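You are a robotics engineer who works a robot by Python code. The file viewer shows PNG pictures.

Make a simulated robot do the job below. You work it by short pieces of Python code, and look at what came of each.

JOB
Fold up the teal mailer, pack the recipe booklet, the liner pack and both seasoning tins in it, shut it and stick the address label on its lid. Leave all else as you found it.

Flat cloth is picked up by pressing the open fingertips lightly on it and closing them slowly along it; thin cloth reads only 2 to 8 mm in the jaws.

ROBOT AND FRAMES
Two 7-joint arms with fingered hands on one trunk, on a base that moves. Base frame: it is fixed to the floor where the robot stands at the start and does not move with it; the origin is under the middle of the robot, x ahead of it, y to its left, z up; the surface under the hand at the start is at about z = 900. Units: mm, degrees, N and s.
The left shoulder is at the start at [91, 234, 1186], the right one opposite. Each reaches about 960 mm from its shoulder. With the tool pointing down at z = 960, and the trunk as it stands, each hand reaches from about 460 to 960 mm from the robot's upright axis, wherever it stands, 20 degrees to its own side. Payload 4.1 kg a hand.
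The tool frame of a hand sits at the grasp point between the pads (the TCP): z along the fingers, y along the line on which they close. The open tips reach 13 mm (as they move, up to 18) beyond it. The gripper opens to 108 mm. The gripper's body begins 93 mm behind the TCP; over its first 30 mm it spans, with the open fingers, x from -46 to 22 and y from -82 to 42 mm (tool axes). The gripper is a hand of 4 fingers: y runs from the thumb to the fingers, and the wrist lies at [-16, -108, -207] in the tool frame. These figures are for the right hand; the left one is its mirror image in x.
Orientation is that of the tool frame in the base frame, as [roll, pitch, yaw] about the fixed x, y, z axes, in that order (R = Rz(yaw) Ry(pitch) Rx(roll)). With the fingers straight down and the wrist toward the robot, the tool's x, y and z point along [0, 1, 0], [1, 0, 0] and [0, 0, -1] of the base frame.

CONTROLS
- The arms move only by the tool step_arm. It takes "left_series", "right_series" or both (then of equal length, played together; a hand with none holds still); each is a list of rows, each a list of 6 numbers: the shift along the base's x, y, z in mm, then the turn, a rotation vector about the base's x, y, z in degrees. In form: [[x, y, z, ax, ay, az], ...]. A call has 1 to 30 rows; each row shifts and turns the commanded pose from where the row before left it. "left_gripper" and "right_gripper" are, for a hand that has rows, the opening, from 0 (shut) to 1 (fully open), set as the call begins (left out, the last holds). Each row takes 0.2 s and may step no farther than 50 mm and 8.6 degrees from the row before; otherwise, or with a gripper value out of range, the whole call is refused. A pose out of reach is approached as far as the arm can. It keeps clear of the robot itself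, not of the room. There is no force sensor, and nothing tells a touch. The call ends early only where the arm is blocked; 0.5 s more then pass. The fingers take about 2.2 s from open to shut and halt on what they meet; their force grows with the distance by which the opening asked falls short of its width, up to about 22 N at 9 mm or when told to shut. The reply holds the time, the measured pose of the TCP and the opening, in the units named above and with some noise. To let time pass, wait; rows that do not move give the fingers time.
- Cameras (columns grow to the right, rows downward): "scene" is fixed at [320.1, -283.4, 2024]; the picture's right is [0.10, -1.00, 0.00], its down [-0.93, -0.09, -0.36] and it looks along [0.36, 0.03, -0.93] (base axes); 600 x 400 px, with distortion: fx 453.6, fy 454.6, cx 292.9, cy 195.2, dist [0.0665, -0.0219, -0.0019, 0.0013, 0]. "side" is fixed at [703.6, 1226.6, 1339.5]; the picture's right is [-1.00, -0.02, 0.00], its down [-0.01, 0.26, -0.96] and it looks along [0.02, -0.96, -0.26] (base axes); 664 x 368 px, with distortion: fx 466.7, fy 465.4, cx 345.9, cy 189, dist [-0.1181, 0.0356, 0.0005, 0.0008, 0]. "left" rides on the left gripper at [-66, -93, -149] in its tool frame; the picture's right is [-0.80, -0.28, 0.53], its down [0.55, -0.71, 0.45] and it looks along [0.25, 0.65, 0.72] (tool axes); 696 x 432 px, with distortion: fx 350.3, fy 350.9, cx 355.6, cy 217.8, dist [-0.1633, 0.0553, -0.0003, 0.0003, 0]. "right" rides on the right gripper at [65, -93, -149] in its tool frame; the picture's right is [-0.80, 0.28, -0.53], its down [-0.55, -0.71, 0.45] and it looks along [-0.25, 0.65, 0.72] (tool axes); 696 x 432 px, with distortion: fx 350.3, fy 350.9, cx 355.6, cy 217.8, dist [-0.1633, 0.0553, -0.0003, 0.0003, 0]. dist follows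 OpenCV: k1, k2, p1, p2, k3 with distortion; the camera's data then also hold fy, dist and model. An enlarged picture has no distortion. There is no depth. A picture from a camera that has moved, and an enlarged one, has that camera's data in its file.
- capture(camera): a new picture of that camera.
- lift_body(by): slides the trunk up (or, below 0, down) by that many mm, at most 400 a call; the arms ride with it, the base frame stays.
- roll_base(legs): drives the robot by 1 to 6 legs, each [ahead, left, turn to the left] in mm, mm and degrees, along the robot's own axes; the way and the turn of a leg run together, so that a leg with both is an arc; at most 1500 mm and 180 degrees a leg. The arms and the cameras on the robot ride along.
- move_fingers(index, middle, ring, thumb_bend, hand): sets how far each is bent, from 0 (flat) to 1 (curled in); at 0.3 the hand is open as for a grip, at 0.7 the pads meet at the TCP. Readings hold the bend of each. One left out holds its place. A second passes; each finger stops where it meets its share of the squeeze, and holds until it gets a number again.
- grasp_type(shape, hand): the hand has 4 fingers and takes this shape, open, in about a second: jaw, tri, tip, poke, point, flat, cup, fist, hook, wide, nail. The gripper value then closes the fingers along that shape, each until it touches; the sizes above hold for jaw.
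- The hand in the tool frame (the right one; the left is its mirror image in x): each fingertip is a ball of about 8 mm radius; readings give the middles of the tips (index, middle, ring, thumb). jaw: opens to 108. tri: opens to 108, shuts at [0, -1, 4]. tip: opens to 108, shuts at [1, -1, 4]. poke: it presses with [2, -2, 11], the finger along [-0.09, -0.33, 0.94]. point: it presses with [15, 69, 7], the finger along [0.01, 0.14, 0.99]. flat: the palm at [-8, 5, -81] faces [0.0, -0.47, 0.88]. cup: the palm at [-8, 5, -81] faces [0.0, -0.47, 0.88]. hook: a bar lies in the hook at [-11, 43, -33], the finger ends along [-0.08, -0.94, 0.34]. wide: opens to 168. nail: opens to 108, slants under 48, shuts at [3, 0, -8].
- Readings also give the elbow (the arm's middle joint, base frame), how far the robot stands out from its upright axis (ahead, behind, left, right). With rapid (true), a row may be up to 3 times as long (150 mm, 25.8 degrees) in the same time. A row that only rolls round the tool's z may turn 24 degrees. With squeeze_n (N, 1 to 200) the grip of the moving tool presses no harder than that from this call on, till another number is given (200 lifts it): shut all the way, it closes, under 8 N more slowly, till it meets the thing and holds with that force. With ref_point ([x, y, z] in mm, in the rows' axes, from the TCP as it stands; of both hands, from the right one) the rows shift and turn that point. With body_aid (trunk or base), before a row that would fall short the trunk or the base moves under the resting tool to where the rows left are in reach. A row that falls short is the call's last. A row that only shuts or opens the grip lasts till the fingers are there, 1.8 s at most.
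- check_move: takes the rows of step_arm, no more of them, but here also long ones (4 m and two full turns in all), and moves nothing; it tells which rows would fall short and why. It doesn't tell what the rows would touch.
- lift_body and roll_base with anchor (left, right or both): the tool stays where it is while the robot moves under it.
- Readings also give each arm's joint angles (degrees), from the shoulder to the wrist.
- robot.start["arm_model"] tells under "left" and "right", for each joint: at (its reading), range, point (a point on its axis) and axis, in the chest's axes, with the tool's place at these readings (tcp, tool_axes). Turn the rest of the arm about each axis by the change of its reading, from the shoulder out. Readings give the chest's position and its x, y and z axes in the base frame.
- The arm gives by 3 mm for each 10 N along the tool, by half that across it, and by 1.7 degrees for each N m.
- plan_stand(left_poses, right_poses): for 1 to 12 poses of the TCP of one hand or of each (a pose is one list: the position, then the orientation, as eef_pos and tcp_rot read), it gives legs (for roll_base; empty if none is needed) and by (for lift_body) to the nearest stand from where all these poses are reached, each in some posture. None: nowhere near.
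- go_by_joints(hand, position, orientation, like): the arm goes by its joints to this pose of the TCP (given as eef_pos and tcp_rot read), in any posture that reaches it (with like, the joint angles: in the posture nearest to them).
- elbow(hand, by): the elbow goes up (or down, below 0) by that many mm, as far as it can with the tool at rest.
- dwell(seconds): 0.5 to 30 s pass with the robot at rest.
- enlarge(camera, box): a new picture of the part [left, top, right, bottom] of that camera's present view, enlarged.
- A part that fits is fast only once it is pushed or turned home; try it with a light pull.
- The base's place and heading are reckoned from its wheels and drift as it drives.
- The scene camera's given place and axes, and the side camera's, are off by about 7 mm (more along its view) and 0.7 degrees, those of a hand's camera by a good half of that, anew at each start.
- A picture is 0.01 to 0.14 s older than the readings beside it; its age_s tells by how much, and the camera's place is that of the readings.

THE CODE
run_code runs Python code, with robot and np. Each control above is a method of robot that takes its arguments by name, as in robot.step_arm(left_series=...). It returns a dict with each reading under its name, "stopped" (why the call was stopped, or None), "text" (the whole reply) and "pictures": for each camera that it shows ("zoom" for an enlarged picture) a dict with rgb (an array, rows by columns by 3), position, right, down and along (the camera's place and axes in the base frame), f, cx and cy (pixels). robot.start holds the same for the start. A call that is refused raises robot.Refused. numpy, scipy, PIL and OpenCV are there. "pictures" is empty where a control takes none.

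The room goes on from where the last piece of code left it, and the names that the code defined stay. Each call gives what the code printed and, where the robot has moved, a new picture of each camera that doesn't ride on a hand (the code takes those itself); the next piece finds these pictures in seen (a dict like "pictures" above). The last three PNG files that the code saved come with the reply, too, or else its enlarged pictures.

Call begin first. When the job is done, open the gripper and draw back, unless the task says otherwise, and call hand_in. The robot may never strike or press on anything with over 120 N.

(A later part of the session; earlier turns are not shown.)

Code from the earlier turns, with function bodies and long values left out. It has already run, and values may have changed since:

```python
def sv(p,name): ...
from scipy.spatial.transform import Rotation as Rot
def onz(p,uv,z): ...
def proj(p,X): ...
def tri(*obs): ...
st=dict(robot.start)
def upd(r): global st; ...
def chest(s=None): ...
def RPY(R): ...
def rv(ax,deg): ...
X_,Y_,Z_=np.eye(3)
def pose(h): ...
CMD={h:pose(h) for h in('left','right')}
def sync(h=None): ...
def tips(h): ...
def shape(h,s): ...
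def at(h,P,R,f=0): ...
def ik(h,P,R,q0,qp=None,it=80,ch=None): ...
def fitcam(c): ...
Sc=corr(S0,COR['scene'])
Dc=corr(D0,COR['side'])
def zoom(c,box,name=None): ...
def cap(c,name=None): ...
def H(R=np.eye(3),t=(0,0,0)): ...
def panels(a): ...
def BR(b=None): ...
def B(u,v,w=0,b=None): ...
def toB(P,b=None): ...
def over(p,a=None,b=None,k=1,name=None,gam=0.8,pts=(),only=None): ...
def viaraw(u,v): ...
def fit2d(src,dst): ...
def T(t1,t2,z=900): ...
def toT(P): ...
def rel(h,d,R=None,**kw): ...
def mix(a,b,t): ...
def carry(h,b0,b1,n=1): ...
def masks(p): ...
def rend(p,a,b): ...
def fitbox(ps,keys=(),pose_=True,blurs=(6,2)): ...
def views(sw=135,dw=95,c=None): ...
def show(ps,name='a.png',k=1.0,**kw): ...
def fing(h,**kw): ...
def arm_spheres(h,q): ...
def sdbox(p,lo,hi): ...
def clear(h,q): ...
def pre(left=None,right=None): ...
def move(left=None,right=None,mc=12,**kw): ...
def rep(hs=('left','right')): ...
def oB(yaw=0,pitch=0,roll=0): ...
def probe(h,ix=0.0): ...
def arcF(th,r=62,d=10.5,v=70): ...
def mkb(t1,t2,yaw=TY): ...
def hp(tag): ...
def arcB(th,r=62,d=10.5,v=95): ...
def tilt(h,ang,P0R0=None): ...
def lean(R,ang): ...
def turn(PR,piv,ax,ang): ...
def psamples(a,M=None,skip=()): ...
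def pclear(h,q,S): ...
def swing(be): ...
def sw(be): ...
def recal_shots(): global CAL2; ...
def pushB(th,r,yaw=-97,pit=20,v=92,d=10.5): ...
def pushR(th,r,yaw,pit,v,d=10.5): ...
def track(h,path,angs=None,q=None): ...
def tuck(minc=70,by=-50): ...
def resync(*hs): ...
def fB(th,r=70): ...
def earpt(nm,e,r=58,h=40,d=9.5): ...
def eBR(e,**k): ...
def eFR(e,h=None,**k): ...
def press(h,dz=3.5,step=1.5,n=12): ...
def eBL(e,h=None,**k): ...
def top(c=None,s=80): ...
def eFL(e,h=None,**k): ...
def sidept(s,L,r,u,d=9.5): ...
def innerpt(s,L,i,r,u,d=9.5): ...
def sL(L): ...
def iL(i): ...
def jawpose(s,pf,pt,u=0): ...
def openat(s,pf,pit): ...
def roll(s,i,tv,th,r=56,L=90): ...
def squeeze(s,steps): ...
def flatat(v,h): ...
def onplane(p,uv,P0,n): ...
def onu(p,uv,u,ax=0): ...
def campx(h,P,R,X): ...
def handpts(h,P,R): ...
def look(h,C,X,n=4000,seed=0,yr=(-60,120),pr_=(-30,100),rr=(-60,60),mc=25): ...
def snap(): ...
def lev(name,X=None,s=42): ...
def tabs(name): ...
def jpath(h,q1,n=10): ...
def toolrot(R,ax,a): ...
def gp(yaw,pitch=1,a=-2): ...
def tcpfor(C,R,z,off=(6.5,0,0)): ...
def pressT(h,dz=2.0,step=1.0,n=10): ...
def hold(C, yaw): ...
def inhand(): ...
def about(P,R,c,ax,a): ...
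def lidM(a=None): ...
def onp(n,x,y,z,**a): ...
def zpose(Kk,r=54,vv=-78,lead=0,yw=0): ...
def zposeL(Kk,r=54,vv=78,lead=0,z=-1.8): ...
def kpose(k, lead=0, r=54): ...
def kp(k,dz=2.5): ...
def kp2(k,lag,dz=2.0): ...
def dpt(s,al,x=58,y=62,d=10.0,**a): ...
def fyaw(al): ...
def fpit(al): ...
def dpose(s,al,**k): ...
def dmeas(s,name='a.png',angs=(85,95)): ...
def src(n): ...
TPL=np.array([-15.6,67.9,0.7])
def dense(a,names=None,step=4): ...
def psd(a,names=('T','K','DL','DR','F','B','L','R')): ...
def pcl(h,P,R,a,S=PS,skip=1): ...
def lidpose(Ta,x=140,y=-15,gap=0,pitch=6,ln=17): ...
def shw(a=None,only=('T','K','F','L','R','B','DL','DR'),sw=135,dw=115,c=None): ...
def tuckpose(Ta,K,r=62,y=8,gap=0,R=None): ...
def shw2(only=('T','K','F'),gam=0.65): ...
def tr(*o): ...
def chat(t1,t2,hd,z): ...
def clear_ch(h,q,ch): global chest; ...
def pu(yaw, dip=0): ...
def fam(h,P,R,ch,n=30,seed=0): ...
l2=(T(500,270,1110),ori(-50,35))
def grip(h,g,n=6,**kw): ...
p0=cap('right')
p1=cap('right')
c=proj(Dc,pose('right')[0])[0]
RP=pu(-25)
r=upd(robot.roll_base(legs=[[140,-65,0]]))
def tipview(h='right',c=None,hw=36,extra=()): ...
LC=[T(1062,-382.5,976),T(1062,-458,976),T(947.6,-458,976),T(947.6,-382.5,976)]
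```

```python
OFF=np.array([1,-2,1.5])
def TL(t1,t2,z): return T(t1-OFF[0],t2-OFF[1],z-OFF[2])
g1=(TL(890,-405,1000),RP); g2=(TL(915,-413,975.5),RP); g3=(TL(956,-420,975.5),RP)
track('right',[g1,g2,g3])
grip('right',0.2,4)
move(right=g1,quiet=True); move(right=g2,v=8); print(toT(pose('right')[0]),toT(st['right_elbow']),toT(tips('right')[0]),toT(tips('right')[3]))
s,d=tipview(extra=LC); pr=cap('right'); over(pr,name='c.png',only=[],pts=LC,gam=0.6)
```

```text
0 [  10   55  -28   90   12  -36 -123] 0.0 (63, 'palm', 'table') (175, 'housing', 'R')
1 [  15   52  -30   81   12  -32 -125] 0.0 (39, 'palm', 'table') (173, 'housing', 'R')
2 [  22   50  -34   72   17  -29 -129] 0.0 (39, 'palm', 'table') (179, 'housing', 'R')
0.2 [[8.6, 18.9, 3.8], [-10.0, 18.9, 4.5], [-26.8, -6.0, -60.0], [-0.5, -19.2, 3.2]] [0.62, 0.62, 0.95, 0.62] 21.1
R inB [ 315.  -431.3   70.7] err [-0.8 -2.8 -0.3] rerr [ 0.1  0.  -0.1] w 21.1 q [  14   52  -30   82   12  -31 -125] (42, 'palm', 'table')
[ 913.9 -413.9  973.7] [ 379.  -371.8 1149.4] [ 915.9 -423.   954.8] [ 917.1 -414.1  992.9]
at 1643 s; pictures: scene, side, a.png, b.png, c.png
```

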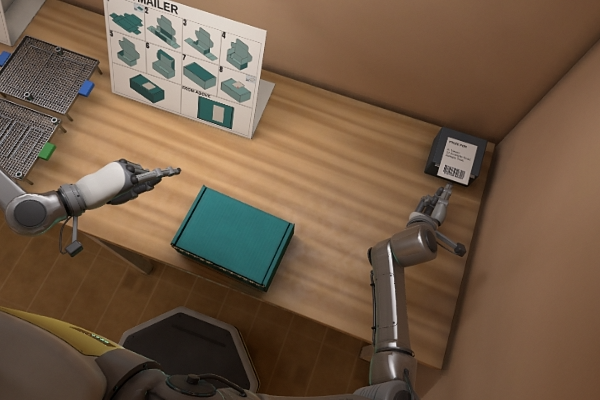

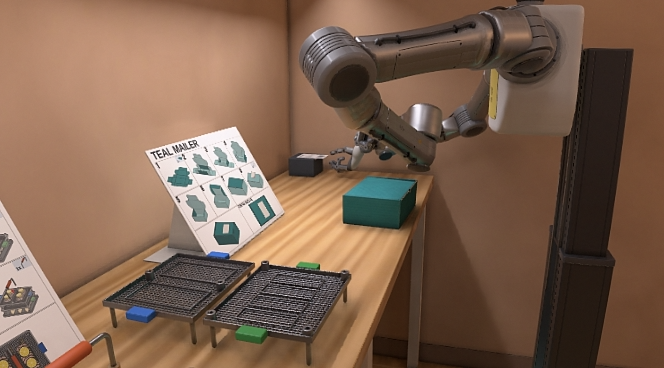

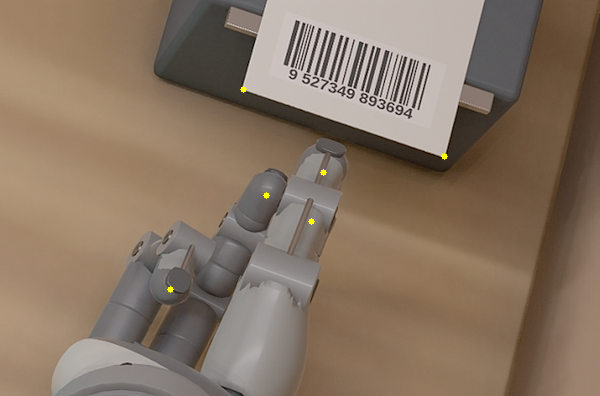

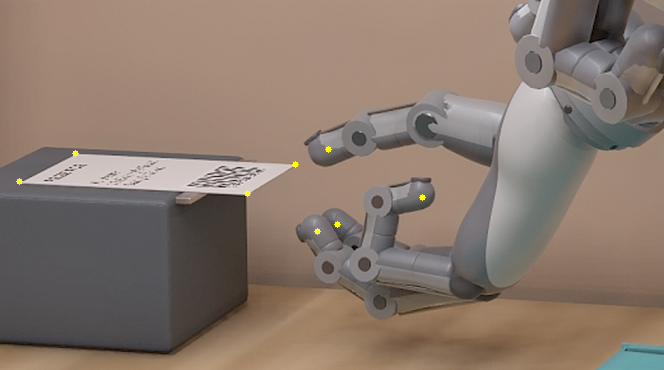

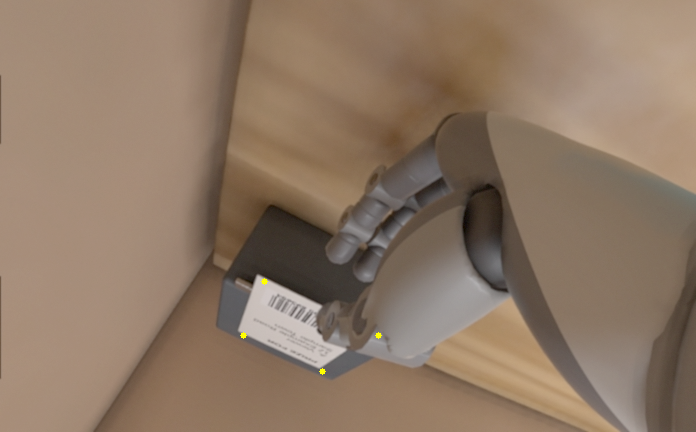

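```python
dT=lambda a,b,c: T(a,b,c)-T(0,0,0)
rel('right',dT(40,-5.5,1.8),v=4)
print(toT(pose('right')[0]),toT(tips('right')[0]),toT(tips('right')[1]),toT(tips('right')[3]))
s,d=tipview(extra=LC,hw=30); pr=cap('right'); over(pr,name='c.png',only=[],gam=0.6)
```

```text
R inB [ 354.8 -433.    73.2] err [-0.8 -1.4  0.4] rerr [0.2 0.1 0. ] w 21.1 q [  21   51  -34   74   16  -29 -127] (45, 'palm', 'table')
[ 953.6 -418.   976.2] [ 955.6 -427.2  957.3] [ 959.8 -409.   957.3] [ 956.9 -418.2  995.4]
at 1645 s; pictures: scene, side, a.png, b.png, c.png
```

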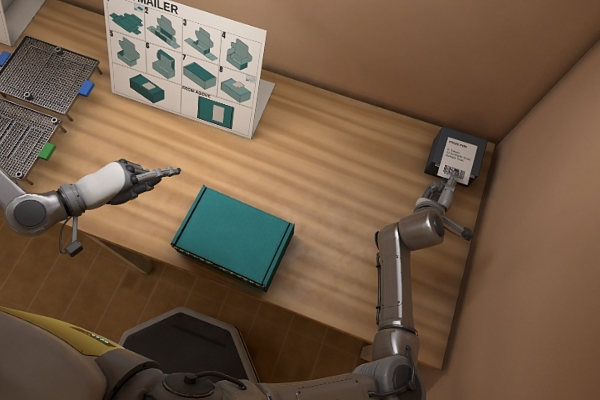

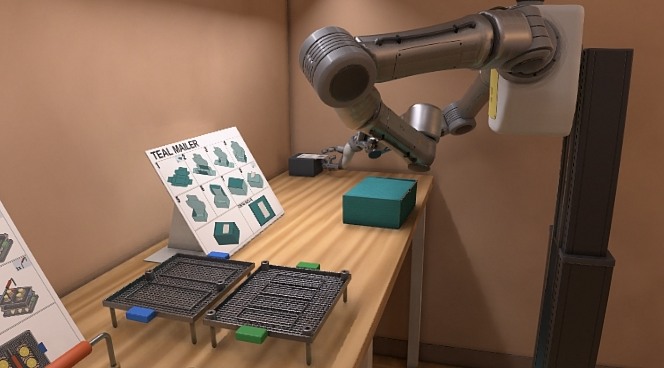

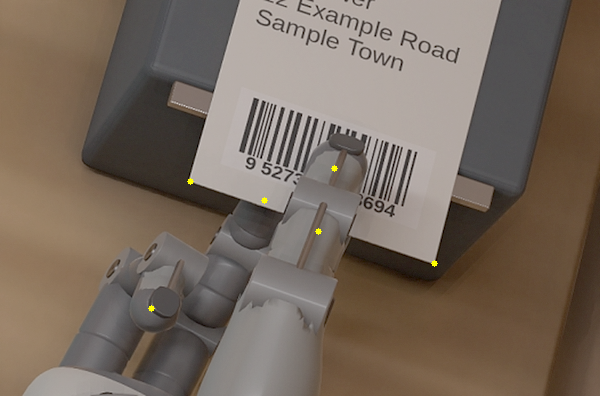

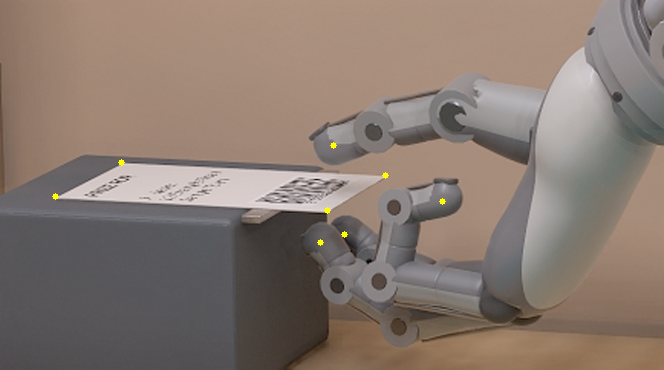

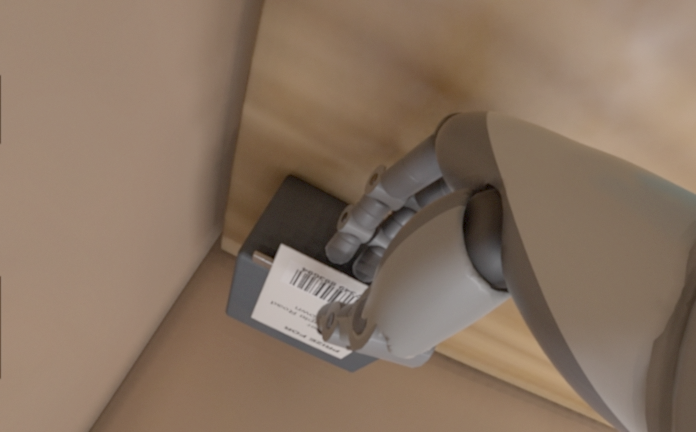

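```python
rel('right',dT(0.8,-0.8,-0.7),quiet=True)
grip('right',0.08,5,squeeze_n=10)
grip('right',0.0,10,squeeze_n=10)
print(toT(pose('right')[0]),[toT(t).round(1) for t in tips('right')])
s,d=tipview(extra=LC,hw=30); pr=cap('right'); over(pr,name='c.png',only=[],gam=0.6)
```

```text
0.08 [[9.8, 11.8, 4.2], [-9.8, 11.1, 3.8], [-27.5, -6.7, -59.0], [0.3, -12.8, 3.4]] [0.67, 0.67, 0.95, 0.66] 9.8
0.0 [[10.2, 5.3, 4.3], [-8.5, 4.6, 3.9], [-26.8, -4.4, -70.8], [1.4, -7.1, 2.8]] [0.7, 0.71, 1.0, 0.7] 0.1
[ 954.2 -418.9  976.1] [array([ 956.4, -429.7,  970.8]), array([ 959.6, -411.3,  971.5]), array([ 889.8, -379.1,  980.8]), array([ 956.7, -420.8,  983.2])]
at 1650 s; pictures: scene, side, a.png, b.png, c.png
```

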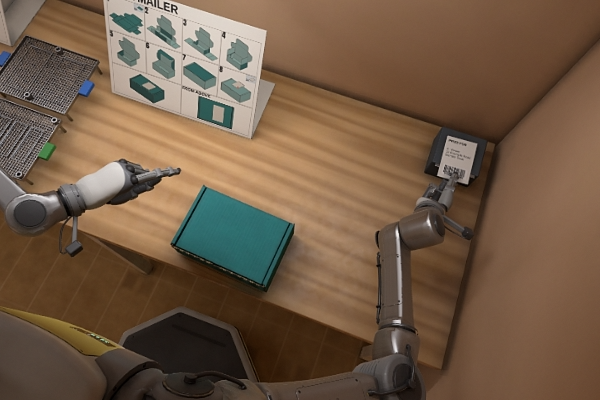

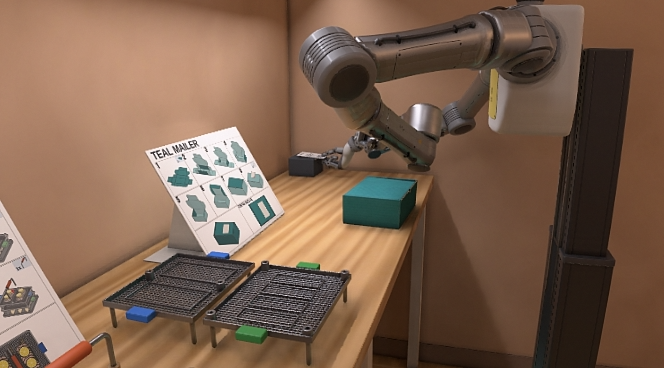

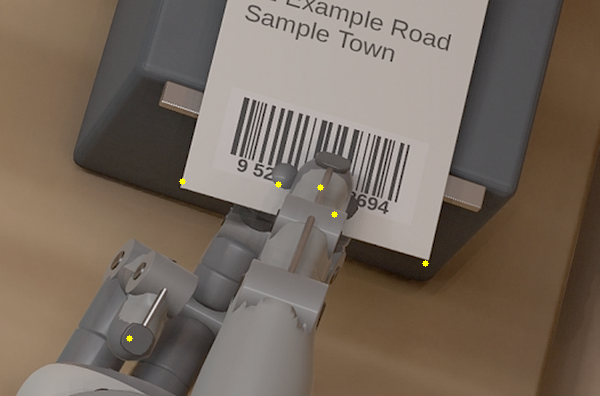

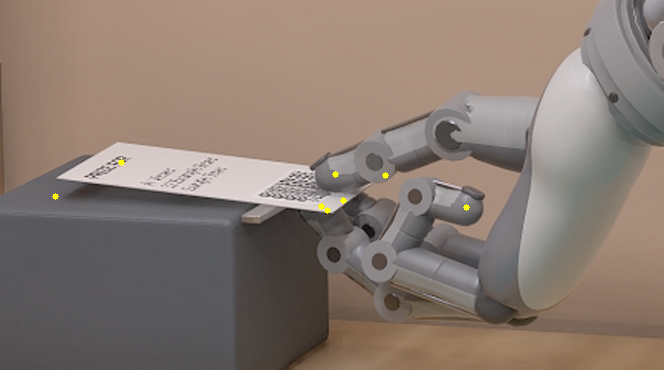

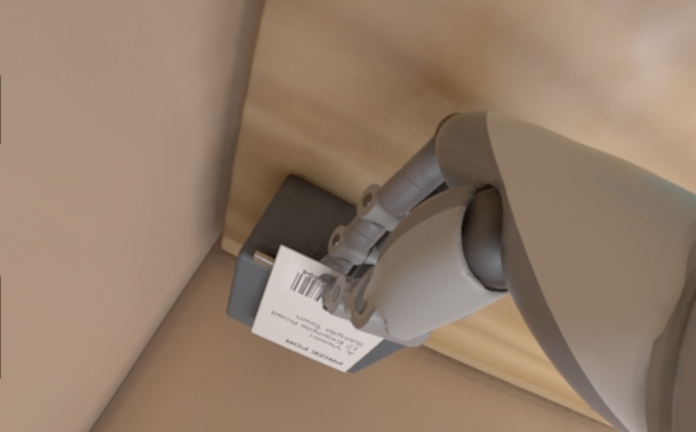

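```python
grip('right',0.0,5,squeeze_n=6)
rel('right',dT(-5,0,15),v=3,quiet=True)
rel('right',dT(-25,3,20),v=5)
print(st['right_fingertips'])
s,d=tipview(c=pose('right')[0]+dT(35,0,0),hw=42); pr=cap('right'); over(pr,name='c.png',only=[],gam=0.6)
```

```text
0.0 [[8.8, 5.0, 4.6], [-10.0, 5.2, 3.0], [-26.8, -4.4, -70.8], [0.8, -8.0, 3.3]] [0.7, 0.71, 1.0, 0.71] 0.1
R inB [ 326.  -433.6  108.9] err [-0.7 -2.5  1.8] rerr [ 0.  -0.  -0.1] w 0.1 q [  16   56  -31   86   16  -35 -125] (56, 'cam', 'rwall')
[[10.5, 6.3, 4.1], [-9.3, 6.0, 4.1], [-26.8, -4.4, -70.8], [1.8, -6.5, 3.7]]
at 1655 s; pictures: scene, side, a.png, b.png, c.png
```

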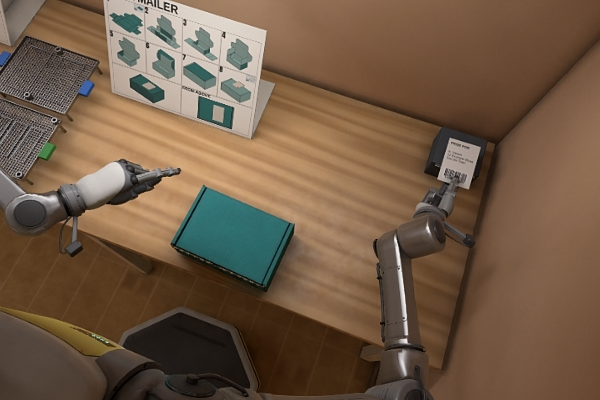

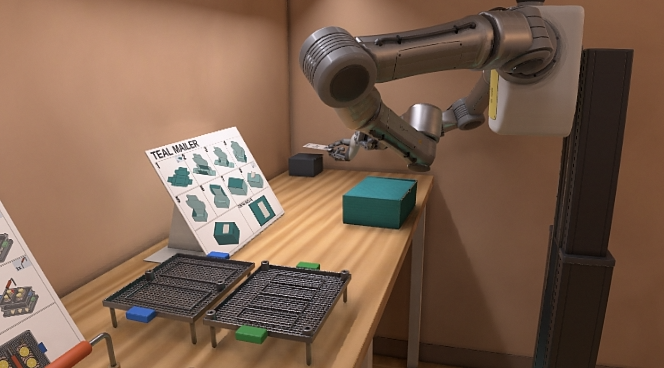

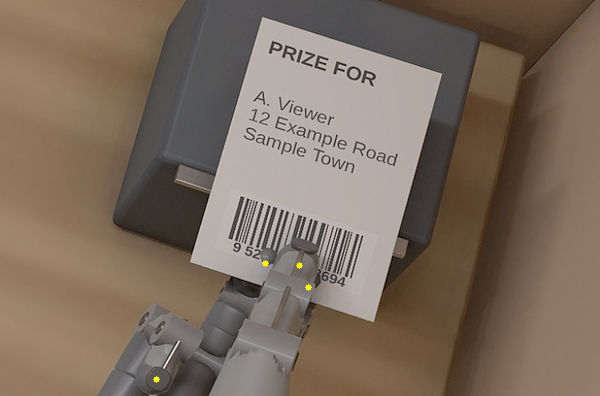

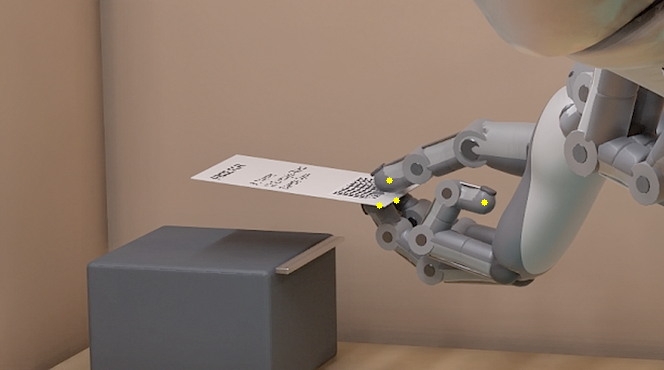

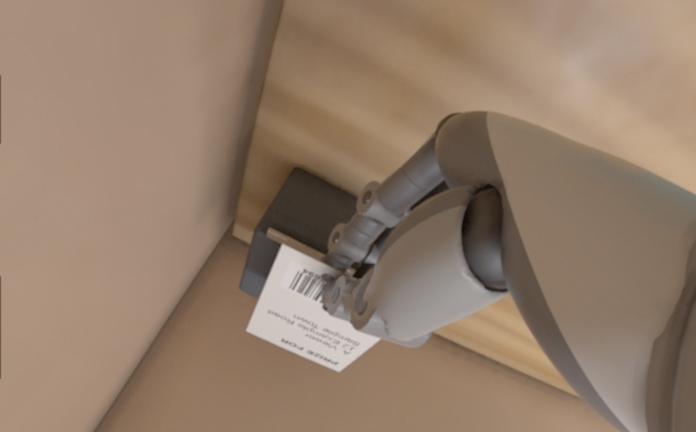

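```python
from scipy.optimize import least_squares
LL=np.array([[57.25,38,0],[57.25,-38,0],[-57.25,-38,0],[-57.25,38,0]])  # far-left, far-right, near-right, near-left
def fitlab(obs,x0):
    def res(x):
        Q=LL@Rot.from_rotvec(x[3:]).as_matrix().T+x[:3]
        return np.concatenate([proj(p,Q[i])[0]-np.array(uv) for p,i,uv in obs])
    r=least_squares(res,x0); print('res',np.round(r.fun,1)); return r.x[:3],Rot.from_rotvec(r.x[3:]).as_matrix()
C,RLb=fitlab([(s,0,(262,17)),(s,1,(442,73)),(s,2,(374,321)),(s,3,(191,262)),(d,0,(191,178)),(d,1,(238,154)),(d,3,(385,206))],np.r_[T(975,-420,1015),0,0,-0.24])
P,R=pose('right'); Cl=R.T@(C-dT(2,-0.5,0.3)-P); Rl=R.T@RLb
print(toT(C),Rot.from_matrix(RLb).as_euler('xyz',degrees=True),Cl,Rl.round(3))
WL=78.5
def labpose(th,u=0,v=-19,h=0,Cl_=None,Rl_=None):
    Cl_=Cl if Cl_ is None else Cl_; Rl_=Rl if Rl_ is None else Rl_
    Rw=BR()@rv(Y_,th); C=B(u+57.25,v,WL+2+h)-Rw@np.array([57.25,0,0]); R=Rw@Rl_.T
    return C-R@Cl_,R
for s_ in[(63,200,-14,1378),(30,160,-14,1378),(30,190,-14,1378)]:
    ch=chat(*s_); q=np.array(st['right_joint angles'])
    for th,hh in((0,120),(28,60),(28,0)):
        P,R=labpose(th,h=hh); q,e,pts=ik('right',P,R,q,ch=ch); print(s_,th,q.round(),round(e,1),clear_ch('right',q,ch),toT(pts[3]).round())
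    P,R=at('left',B(49,-19,92),oB(-75,15),TPL); ql,e,pts=ik('left',P,R,st['left_joint angles'],ch=ch); print('   L',ql.round(),round(e,1),clear_ch('left',ql,ch),toT(pts[3]).round())
```

```text
res [ 0.4  0.6  0.3  0.5  0.2  0.7 -0.9  0.  -1.  -0.  -1.9 -0.4  0.6 -0.5]
[ 974.4 -416.2 1017.7] [ -1.2  -5.2 -13.8] [-10.4  -5.5  46.5] [[-0.2 -1.  -0. ]
 [-0.1  0.  -1. ]
 [ 1.  -0.2 -0.1]]
(63, 200, -14, 1378) 0 [  19.   26.  -55.  135.  -17. -110. -110.] 0.0 (100, 'palm', 'box') [ 276. -177. 1051.]
(63, 200, -14, 1378) 28 [  45.   42.  -58.  137.   44. -115.  -82.] 0.0 (125, 'palm', 'box') [ 407. -241. 1195.]
(63, 200, -14, 1378) 28 [  40.   42.  -64.  132.   36. -108.  -84.] 0.0 (67, 'palm', 'box') [ 387. -244. 1171.]
   L [ 69.  27. -95.  70. -41.  18. 113.] 0.0 (66, 'palm', 'box') [ 505.  510. 1269.]
(30, 160, -14, 1378) 0 [  24.   21.  -56.  128.  -16. -110. -109.] 0.0 (100, 'palm', 'box') [ 277. -180. 1053.]
(30, 160, -14, 1378) 28 [  48.   36.  -59.  129.   44. -115.  -83.] 0.0 (125, 'palm', 'box') [ 401. -238. 1192.]
(30, 160, -14, 1378) 28 [  45.   36.  -65.  124.   37. -108.  -85.] 0.0 (67, 'palm', 'box') [ 382. -242. 1169.]
   L [ 64.  29. -86.  64. -45.  27. 109.] 0.0 (66, 'palm', 'box') [ 460.  488. 1249.]
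(30, 190, -14, 1378) 0 [  22.   25.  -53.  130.  -14. -108. -110.] 0.0 (100, 'palm', 'box') [ 267. -178. 1058.]
(30, 190, -14, 1378) 28 [  45.   39.  -55.  130.   43. -115.  -87.] 0.0 (125, 'palm', 'box') [ 382. -230. 1185.]
(30, 190, -14, 1378) 28 [  41.   38.  -61.  126.   35. -108.  -89.] 0.0 (67, 'palm', 'box') [ 362. -233. 1163.]
   L [ 67.  25. -89.  62. -42.  25. 109.] 0.0 (66, 'palm', 'box') [ 468.  492. 1254.]
at 1655 s; pictures: none, as the robot has not moved
```

```python
for s_ in[(20,300,-14,1378),(-10,280,-14,1378),(60,330,-34,1378),(30,330,-30,1378),(30,330,-30,1420)]:
    ch=chat(*s_); q=np.array(st['right_joint angles'])
    for th,hh in((15,90),(28,0)):
        P,R=labpose(th,h=hh); q,e,pts=ik('right',P,R,q,ch=ch); print(s_,th,q.round(),round(e,1),clear_ch('right',q,ch),toT(pts[3]).round())
    for qp in([30,70,-70,110,30,-80,-90],):
        q2,e,pts=ik('right',P,R,q,qp=qp,ch=ch); print('      alt',q2.round(),round(e,1),toT(pts[3]).round())
    P,R=at('left',B(49,-19,92),oB(-60,5),TPL); ql,e,pts=ik('left',P,R,st['left_joint angles'],ch=ch); print('   L',ql.round(),round(e,1),clear_ch('left',ql,ch),toT(pts[3]).round())
```

```text
(20, 300, -14, 1378) 15 [  25.   46.  -42.  136.   21. -107. -106.] 0.0 (118, 'palm', 'box') [ 265. -184. 1140.]
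(20, 300, -14, 1378) 28 [  26.   43.  -42.  126.   31. -106. -109.] 0.0 (67, 'palm', 'box') [ 273. -171. 1133.]
      alt [ 44.  59. -66. 129.  42. -90. -90.] 0.0 [ 321. -222. 1252.]
   L [  93.    7. -127.   66.   14.    0.  106.] 0.0 (80, 'palm', 'box') [ 480.  446. 1379.]
(-10, 280, -14, 1378) 15 [  29.   42.  -43.  131.   21. -107. -107.] 0.0 (118, 'palm', 'box') [ 262. -180. 1137.]
(-10, 280, -14, 1378) 28 [  30.   39.  -43.  121.   31. -106. -110.] 0.0 (67, 'palm', 'box') [ 269. -166. 1131.]
      alt [ 47.  54. -66. 123.  43. -91. -92.] 0.0 [ 314. -219. 1246.]
   L [  92.    8. -128.   60.   10.    6.  108.] 0.0 (80, 'palm', 'box') [ 452.  435. 1369.]
(60, 330, -34, 1378) 15 [  37.   32.  -53.  128.   21. -104. -114.] 0.0 (118, 'palm', 'box') [ 227. -149. 1129.]
(60, 330, -34, 1378) 28 [  38.   29.  -53.  118.   30. -105. -117.] 0.0 (67, 'palm', 'box') [ 240. -135. 1126.]
      alt [  53.   41.  -72.  120.   41.  -91. -100.] 0.0 [ 274. -192. 1225.]
   L [  90.   32. -125.   92.    6.  -20.  112.] 0.0 (80, 'palm', 'box') [ 601.  460. 1404.]
(30, 330, -30, 1378) 15 [  37.   35.  -51.  126.   22. -103. -114.] 0.0 (118, 'palm', 'box') [ 223. -151. 1137.]
(30, 330, -30, 1378) 28 [  38.   32.  -51.  116.   31. -103. -117.] 0.0 (67, 'palm', 'box') [ 237. -136. 1134.]
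      alt [  53.   43.  -71.  118.   43.  -90. -101.] 0.0 [ 270. -189. 1232.]
   L [  91.   26. -126.   83.    7.  -12.  112.] 0.0 (80, 'palm', 'box') [ 555.  459. 1398.]
(30, 330, -30, 1420) 15 [  33.   33.  -52.  122.   17.  -98. -115.] 0.0 (118, 'palm', 'box') [ 203. -142. 1158.]
(30, 330, -30, 1420) 28 [  35.   30.  -52.  112.   27.  -99. -119.] 0.0 (67, 'palm', 'box') [ 222. -126. 1157.]
      alt [  50.   42.  -73.  114.   38.  -86. -101.] 0.0 [ 263. -182. 1253.]
   L [  85.   24. -125.   77.    2.  -11.  114.] 0.0 (80, 'palm', 'box') [ 552.  456. 1400.]
at 1655 s; pictures: none, as the robot has not moved
```

```python
def withch(ch,f):
    global chest
    c0=chest; chest=lambda: ch
    try: return f()
    finally: chest=c0
def gap(qr,ql,ch): 
    A=withch(ch,lambda:arm_spheres('right',qr)); Bq=withch(ch,lambda:arm_spheres('left',ql))
    return min((round(np.linalg.norm(a[0]-b[0])-a[1]-b[1]),a[2],b[2]) for a in A for b in Bq)
for s_ in[(40,250,-14,1420),(50,260,-20,1420)]:
    ch=chat(*s_); P,R=labpose(27); q2,e,pts=ik('right',P,R,[40,50,-60,125,40,-90,-95],qp=[30,70,-70,110,30,-80,-90],ch=ch); print(s_,q2.round(),round(e,1),toT(pts[3]).round())
    for yw,pt in((-45,5),(-55,15),(-60,25),(-70,30)):
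        P,R=at('left',B(49,-19,92),oB(yw,pt),TPL); ql,e,pts=ik('left',P,R,st['left_joint angles'],ch=ch); print('   L',yw,pt,ql.round(),round(e,1),clear_ch('left',ql,ch),toT(pts[3]).round(),gap(q2,ql,ch))
```

```text
(40, 250, -14, 1420) [ 41.  50. -71. 127.  33. -93. -85.] 0.0 [ 348. -236. 1244.]
   L -45 5 [  87.   13. -122.   83.   15.  -25.  106.] 0.0 (80, 'palm', 'box') [ 506.  443. 1392.] (4, 'wrist7', 'cam')
   L -55 15 [  76.   18. -114.   73.  -19.  -13.  117.] 0.0 (66, 'palm', 'box') [ 495.  491. 1330.] (48, 'palm', 'cam')
   L -60 25 [ 55.  18. -82.  62. -63.   5. 126.] 0.0 (43, 'palm', 'box') [ 439.  525. 1214.] (73, 'palm', 'cam')
   L -70 30 [ 42.   8. -54.  49. -64.  30.  94.] 0.0 (31, 'palm', 'box') [ 387.  486. 1150.] (109, 'palm', 'cam')
(50, 260, -20, 1420) [ 44.  45. -73. 124.  33. -94. -89.] 0.0 [ 332. -229. 1237.]
   L -45 5 [  86.   20. -121.   89.   13.  -30.  109.] 0.0 (80, 'palm', 'box') [ 540.  447. 1394.] (4, 'wrist7', 'cam')
   L -55 15 [  76.   24. -116.   80.  -19.  -20.  120.] 0.0 (66, 'palm', 'box') [ 533.  492. 1342.] (48, 'palm', 'cam')
   L -60 25 [ 60.  26. -94.  70. -61.  -6. 136.] 0.0 (43, 'palm', 'box') [ 496.  533. 1255.] (73, 'palm', 'cam')
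   L -70 30 [ 39.  16. -53.  58. -68.  25. 101.] 0.0 (31, 'palm', 'box') [ 412.  512. 1142.] (109, 'palm', 'cam')
at 1655 s; pictures: none, as the robot has not moved
```

```python
w1=(T(860,-360,1085),pu(-22,3)); w2=(T(810,-200,1095),pu(-12,8))
track('right',[w1,w2])
move(right=w1,v=15,w=3,quiet=True); move(right=w2,v=18,w=3)
print(toT(st['right_elbow']),st['right_fingertips'])
r=upd(robot.roll_base(legs=[[-131,142,0],[0,0,-20]])); print(r['stopped'],st['robot x, y, heading'],toT([*st['robot x, y, heading'][:2],0]))
upd(robot.dwell(seconds=1)); sync(); rep(); print(toT(pose('right')[0]),toT(st['right_elbow']),toT(pose('left')[0]))
pr=cap('right'); over(pr,name='c.png',only=[],gam=0.6)
```

```text
0 [   9   67  -28  110   21  -48 -121] 0.0 (30, 'elbow', 'rwall') (202, 'housing', 'R')
1 [  13   64  -36  129   19  -65 -119] 0.0 (44, 'elbow', 'rwall') (117, 'palm', 'R')
R inB [ 198.8 -226.3  194.2] err [-0.3 -2.3  2.2] rerr [ 0.3 -0.2 -0. ] w 0.1 q [  13   64  -35  130   19  -65 -119] (42, 'elbow', 'rwall')
[ 361.6 -414.6 1206.6] [[10.5, 6.3, 4.1], [-9.3, 6.0, 4.1], [-26.8, -4.4, -70.8], [1.8, -6.5, 3.7]]
None [133.5, 268.3, -32.7] [ 64.6 292.6   0. ]
L inB [-142.   159.4  206.7] err [0. 0. 0.] rerr [0. 0. 0.] w 0.0 q [  71   55 -123  142  -42  -74  115] (214, 'fore', 'racks')
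R inB [ -81.3 -282.9  193.7] err [0. 0. 0.] rerr [0. 0. 0.] w 0.1 q [  13   64  -35  130   19  -65 -119] (155, 'palm', 'box')
[ 527.3 -241.9 1096.7] [  32.7 -298.  1206.6] [ 493.3  203.2 1109.7]
at 1664 s; pictures: scene, side, c.png
```

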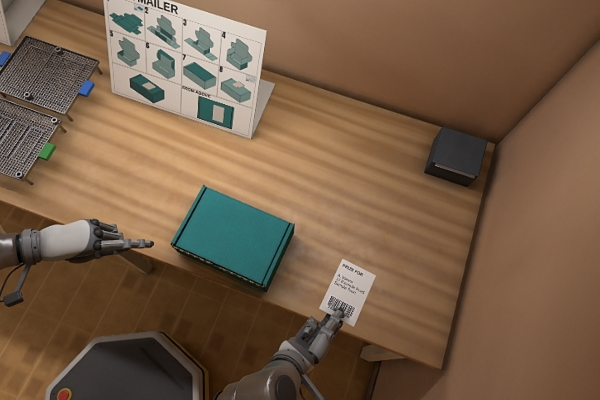

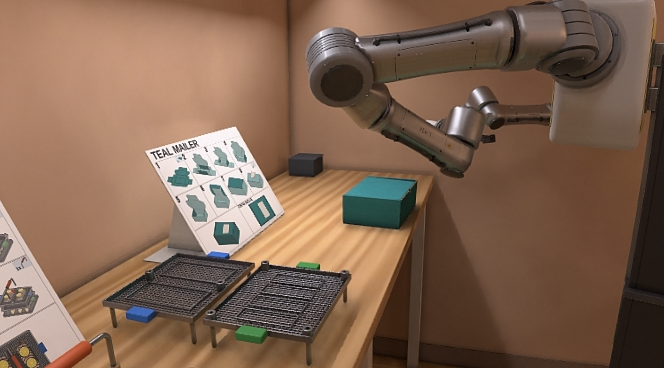

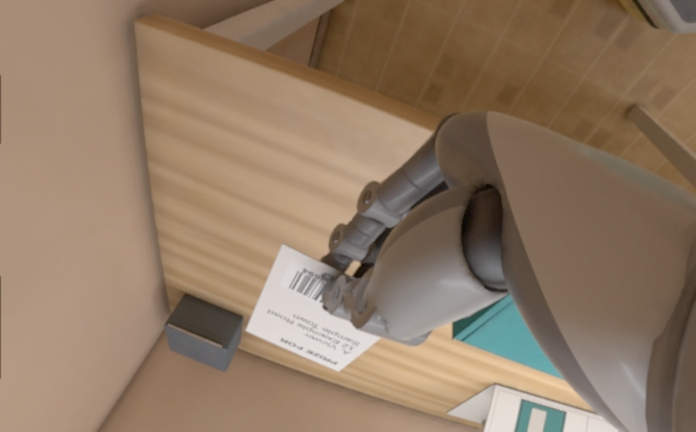

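```python
v=views(100,70,B(0,0,40)); fitbox(v)
over(v[0],name='a.png',only=['T','F','L','R','B']); over(v[1],name='b.png',only=['T','F','L','R','B'])
RL=oB(-62,8)
l1=at('left',B(-20,130,190),oB(-50,20),TPL); l2=at('left',B(49,90,150),RL,TPL); l3=at('left',B(49,-19,110),RL,TPL); l4=at('left',B(49,-19,90),RL,TPL)
track('left',[l1,l2,l3,l4])
r1=labpose(12,v=-150,h=85); r2=labpose(27,h=45); r3=labpose(27)
track('right',[r1,r2,r3])
```

```text
box T [626.   35.2] yaw -17.4 {'F': 89, 'B': 91, 'DL': 91, 'T': 90, 'BR': 90, 'FR': 90, 'BL': 89, 'FL': 91, 'L': 90, 'Li': 180, 'Ls': 84, 'R': 90, 'Ri': 180, 'Rs': 90, 'K': 89, 'DR': 94}
0 [  81   63 -123  130  -24  -48  119] 0.0 (174, 'palm', 'box') (176, 'palm', 'L')
1 [  90   55 -125  108  -12  -16  114] 0.0 (136, 'palm', 'box') (139, 'palm', 'L')
2 [  89   37 -124   97   -5  -20  116] 0.0 (94, 'palm', 'box') (98, 'palm', 'T')
3 [  86   36 -123   94   -7  -20  116] 0.0 (74, 'palm', 'box') (78, 'palm', 'T')
0 [  30   48  -48  131   23  -89 -117] 0.0 (107, 'palm', 'box') (108, 'palm', 'R')
1 [  43   29  -55  124   34 -111 -109] 0.0 (107, 'palm', 'box') (111, 'palm', 'F')
2 [  40   30  -59  121   30 -105 -110] 0.0 (65, 'palm', 'box') (69, 'palm', 'F')
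at 1664 s; pictures: a.png, b.png
```

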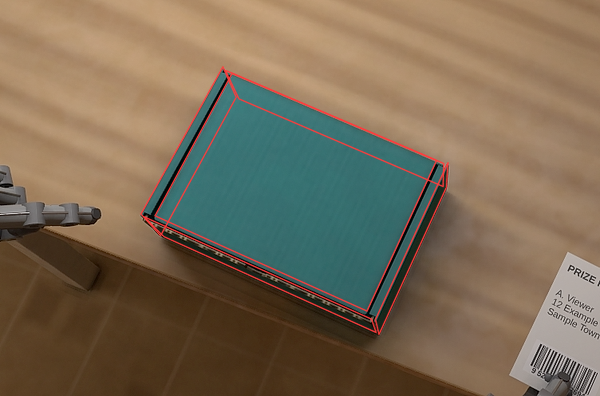

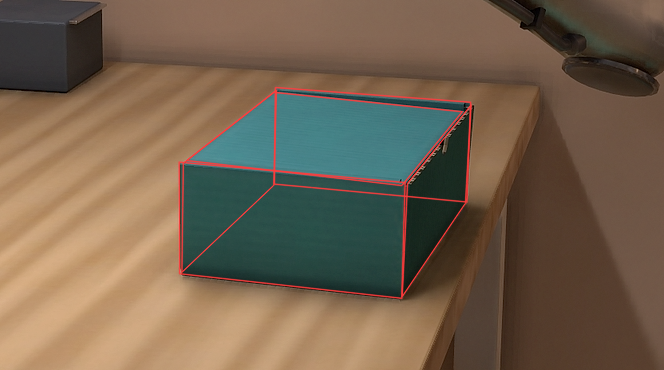

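```python
for p in(l1,l2): move(left=p,quiet=True)
move(left=at('left',B(49,-19,100),RL,TPL)); 
for i in range(14):
    rel('left',[0,0,-1.2],quiet=True,tol=14)
    e=pose('left')[0]-CMD['left'][0]; print(round(toB(CMD['left'][0]+CMD['left'][1]@TPL)[2],1),e.round(1),toB(tips('left')[0]).round(1))
    if i==0: e0=e[2]
    if e[2]-e0>2.2: break
s,d=tipview('left',c=tips('left')[0],hw=40)
```

```text
L inB [31.5 44.4 91.2] err [-0.7 -3.3 -0. ] rerr [ 0.   0.3 -0.1] w 0.0 q [  87   37 -123   96   -6  -20  115] (86, 'palm', 'box')
98.8 [ 0.4 -1.3 -0.6] [ 50.4 -19.7  98.6]
97.6 [-1.1 -1.3 -0.9] [ 49.  -20.1  97.1]
96.4 [-1.3 -0.6 -1.2] [ 48.5 -19.5  95.6]
95.2 [-1.3 -0.6 -0. ] [ 48.5 -19.5  95.6]
94.0 [-0.5 -0.5  1.3] [ 49.3 -19.2  95.7]
92.8 [ 0.2 -2.2 -0.5] [ 50.5 -20.6  92.7]
91.6 [ 0.3 -0.7 -0.1] [ 50.1 -19.1  91.9]
90.4 [ 0.4 -1.   0.6] [ 50.3 -19.4  91.4]
89.2 [-1.5 -1.3 -0.3] [ 48.6 -20.2  89.3]
88.0 [-0.4 -1.2  0.5] [ 49.6 -19.8  88.9]
86.8 [-1.  -0.9  0.8] [ 48.9 -19.7  88.1]
85.6 [-0.8 -0.6  1.5] [ 49.4 -19.8  89.1]
84.4 [ 0.  -1.1  1.2] [ 50.1 -19.7  87. ]
83.2 [-0.9 -0.4  2.9] [ 49.1 -19.2  88.1]
at 1680 s; pictures: scene, side, a.png, b.png
```

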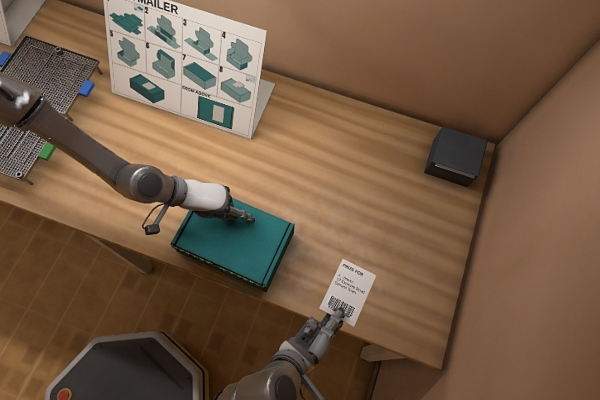

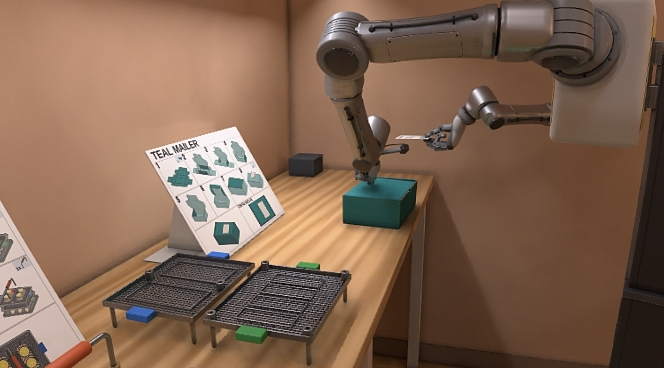

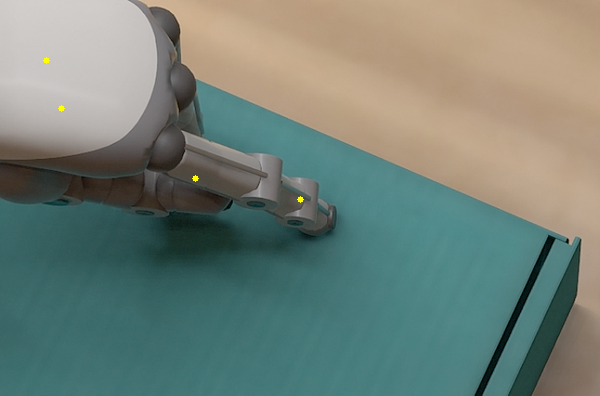

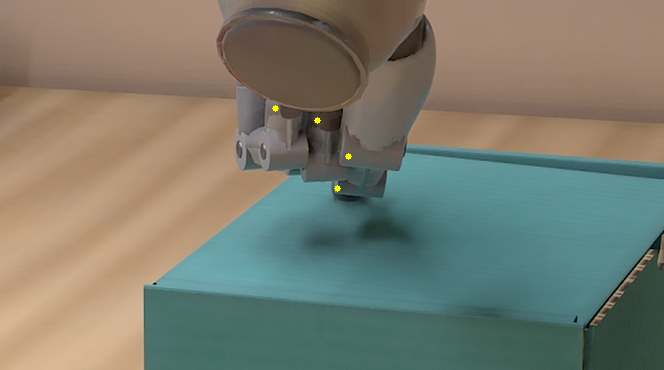

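```python
X,res=tri((s,(318,217)),(d,(348,185))); print(toB(X).round(1),res,toB(tips('left')[0]).round(1)); X2=onz(s,(318,217),tips('left')[0][2]); print(toB(X2).round(1))
DL_=X2-tips('left')[0]; print(DL_)
rel('left',[0,0,25],tol=14,quiet=True)
move(left=at('left',B(75,50,135)-DL_,RL,TPL))
P,R=pose('right'); Cw=P+R@Cl; LCw=LL@(R@Rl).T+Cw
s,d=tipview('right',c=Cw,hw=48,extra=list(LCw))
```

```text
[ 46.5 -27.9  87.4] [0.8, 0.8] [ 49.1 -19.2  88.1]
[ 45.5 -28.3  88.1]
[-6.2 -7.5  0. ]
L inB [ 62.  125.8 126.3] err [ 1.1 -0.3  0.1] rerr [0.1 0.1 0. ] w 0.0 q [  88   50 -123  101   -9  -14  113] (123, 'palm', 'box')
at 1681 s; pictures: scene, side, a.png, b.png
```

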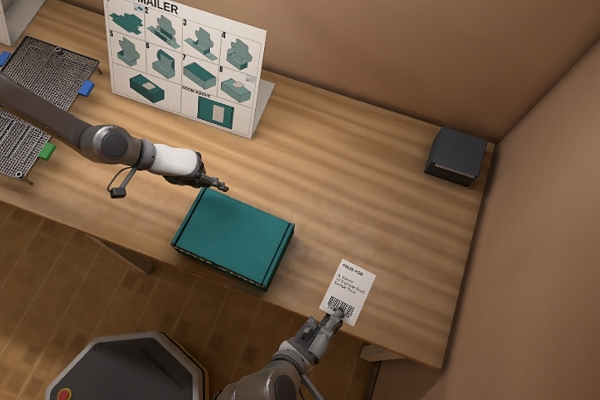

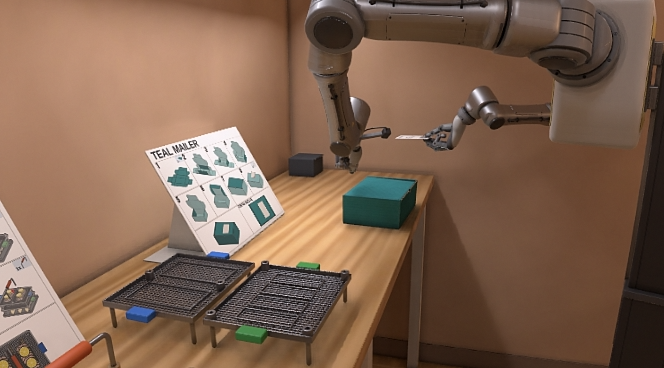

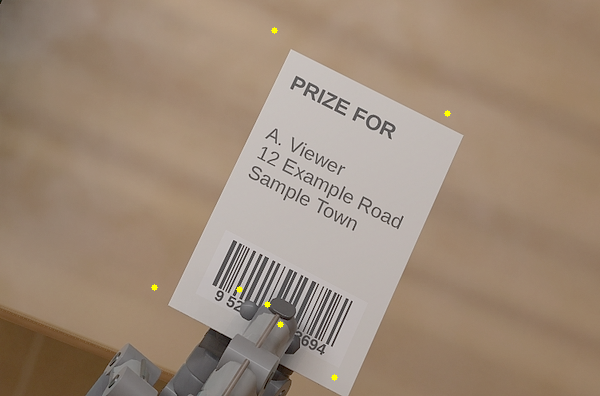

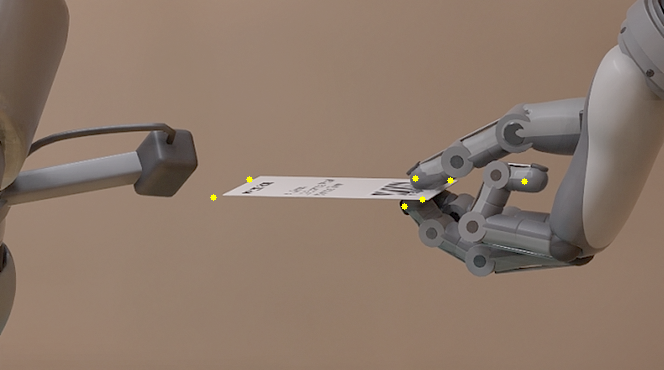

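```python
C,RLb=fitlab([(s,0,(291,49)),(s,1,(463,135)),(s,3,(169,306)),(d,0,(223,195)),(d,1,(259,177))],np.r_[Cw,Rot.from_matrix(R@Rl).as_rotvec()])
DR_=C-Cw; print(DR_,Rot.from_matrix(RLb@(R@Rl).T).as_rotvec(degrees=True))
WL=81.0
def lp(th,u=0,v=-19,h=0): P,R=labpose(th,u,v,h); return P-DR_,R
r1=lp(14,v=-150,h=70)
move(right=r1,v=18,w=3); print(toT(st['right_elbow']))
upd(robot.elbow(hand='right',by=90)); rep(['right']); print(toT(st['right_elbow']))
track('right',[lp(27,h=30),lp(27)])
```

```text
res [-0.2 -1.1  0.9 -1.6 -0.1 -0.1  1.6  0.4  2.3  0.8]
[-6.6 -6.5 -0.9] [-0.3 -1.  -0.5]
R inB [ -43.  -145.   176.9] err [-2.8 -1.3 -1.3] rerr [-0.1 -0.3 -0. ] w 0.1 q [  31   47  -49  130   23  -91 -116] (102, 'palm', 'box')
[ 168.8 -251.7 1162. ]
R inB [ -43.2 -145.4  176.4] err [-3.1 -1.6 -1.8] rerr [-0.1  0.1  0.1] w 0.1 q [  44   58  -67  131   27  -82 -102] (102, 'palm', 'box')
[ 189.6 -290.1 1248.9]
0 [ 55  37 -70 125  42 -99 -96] 0.0 (95, 'palm', 'box') (99, 'palm', 'F')
1 [ 53  36 -72 122  39 -96 -96] 0.0 (66, 'palm', 'box') (70, 'palm', 'F')
at 1686 s; pictures: scene, side
```

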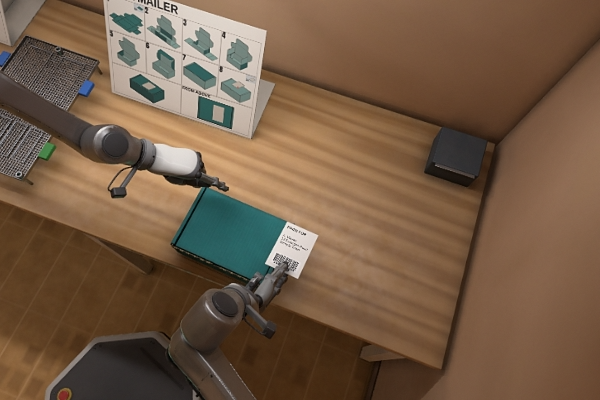

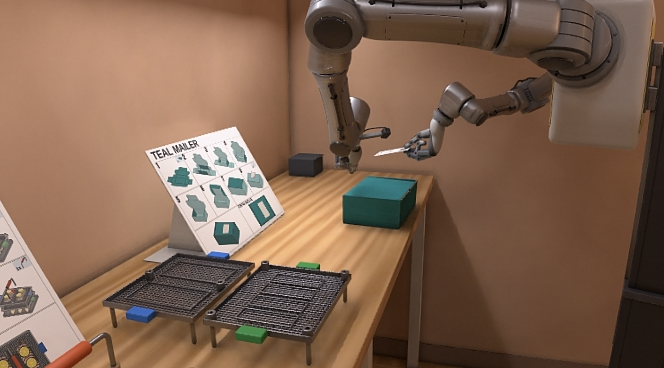

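```python
P,R=lp(27,h=15); qr,e,_=ik('right',P,R,st['right_joint angles']); print(gap(qr,np.array(st['left_joint angles']),chest()))
move(right=lp(27,h=35),v=15,w=3,quiet=True); move(right=lp(27,h=15),v=6)
def labc():
    P,R=pose('right'); return LL@(R@Rl).T+P+R@Cl+DR_
print(toB(labc()).round(1))
TG=[B(57.25*a_,-19+38*b_,82.5 if a_>0 else 78.5) for a_,b_ in((1,1),(1,-1),(-1,-1),(-1,1))]
def labview():
    c=B(0,-19,105); u=proj(Sc,c)[0]; v=proj(Dc,c)[0]; hw=50
    s=zoom('scene',[u[0]-hw*1.2,u[1]-hw*.8,u[0]+hw*1.2,u[1]+hw*.8]); hw=42; d=zoom('side',[v[0]-hw*1.08,v[1]-hw*.6,v[0]+hw*1.08,v[1]+hw*.6])
    over(s,name='a.png',only=['T'],pts=TG,gam=0.7); over(d,name='b.png',only=[],pts=TG,gam=0.7); pr=cap('right'); over(pr,name='c.png',only=[],gam=0.7); return s,d
s,d=labview()
```

```text
(114, 'wrist7', 'cam')
R inB [-33.1 -12.9 144. ] err [-0.7 -0.8 -1.6] rerr [-0.3 -0.3  0.4] w 0.1 q [ 54  38 -72 125  40 -97 -95] (83, 'palm', 'box')
[[ 56.8  18.5  96.9]
 [ 57.3 -57.5  97.1]
 [-45.  -58.  148.5]
 [-45.5  18.  148.2]]
at 1689 s; pictures: scene, side, a.png, b.png, c.png
```

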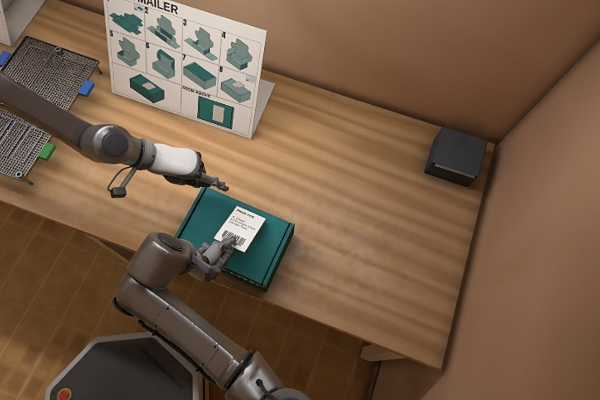

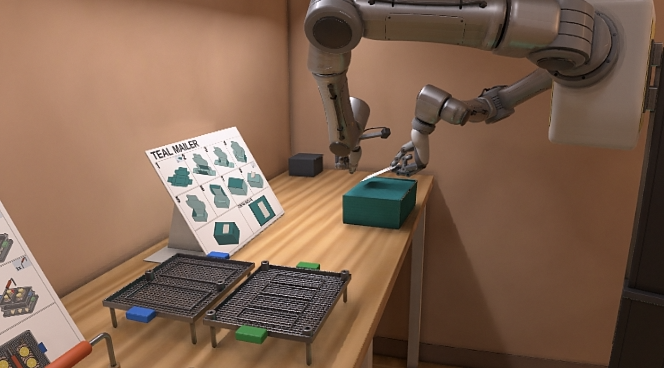

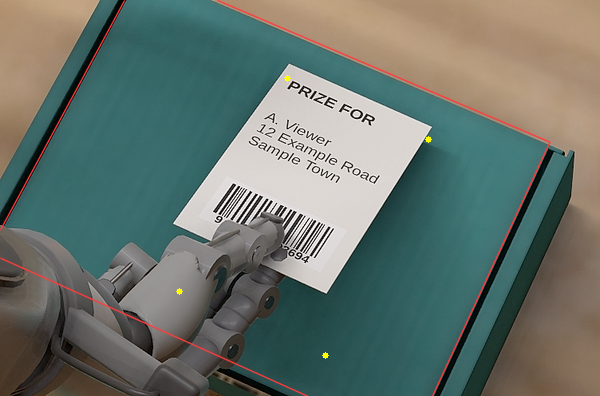

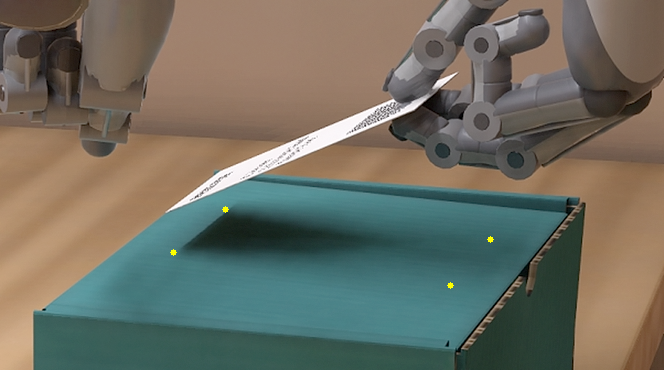

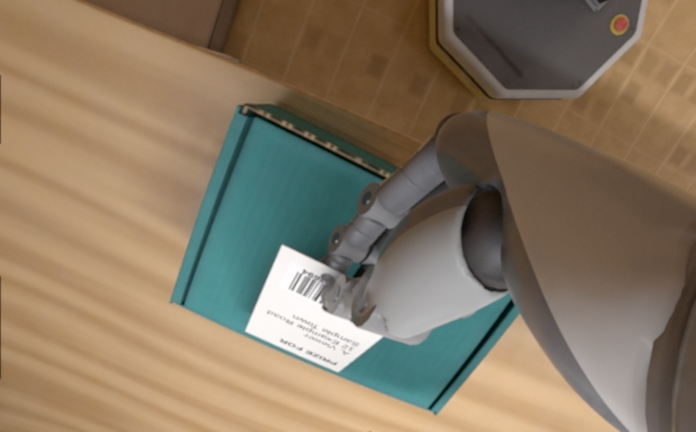

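```python
P,R=pose('right'); Cw=P+R@Cl+DR_
C,RLb=fitlab([(s,0,(289,64)),(s,1,(432,127)),(s,2,(327,293)),(s,3,(173,223)),(d,0,(165,211)),(d,1,(221,171)),(d,2,(457,73))],np.r_[Cw,Rot.from_matrix(R@Rl).as_rotvec()])
Q=toB(LL@RLb.T+C); print(Q.round(1))
fe=Q[:2].mean(0); dd=np.array([56.5,-19,82.3+3])-fe; print(dd)
rel('right',BR()@dd,v=2)
print(toB(labc()).round(1))
s,d=labview()
```

```text
res [ 0.5 -1.9  0.3 -1.7 -0.  -0.7  0.5 -0.7  0.9  1.3 -0.7  1.   4.  -0.9]
[[ 60.9  17.7  98.7]
 [ 60.1 -58.3  98.3]
 [-42.8 -57.4 148.5]
 [-42.   18.6 148.8]]
[ -4.    1.3 -13.2]
R inB [-36.9 -11.9 132.9] err [-0.6 -1.1  0.5] rerr [-0.3 -0.3  0.4] w 0.1 q [ 53  37 -74 124  38 -96 -95] (72, 'palm', 'box')
[[ 53.1  19.5  85.8]
 [ 53.6 -56.5  86. ]
 [-48.8 -57.  137.4]
 [-49.3  19.  137.1]]
at 1691 s; pictures: scene, side, a.png, b.png, c.png
```

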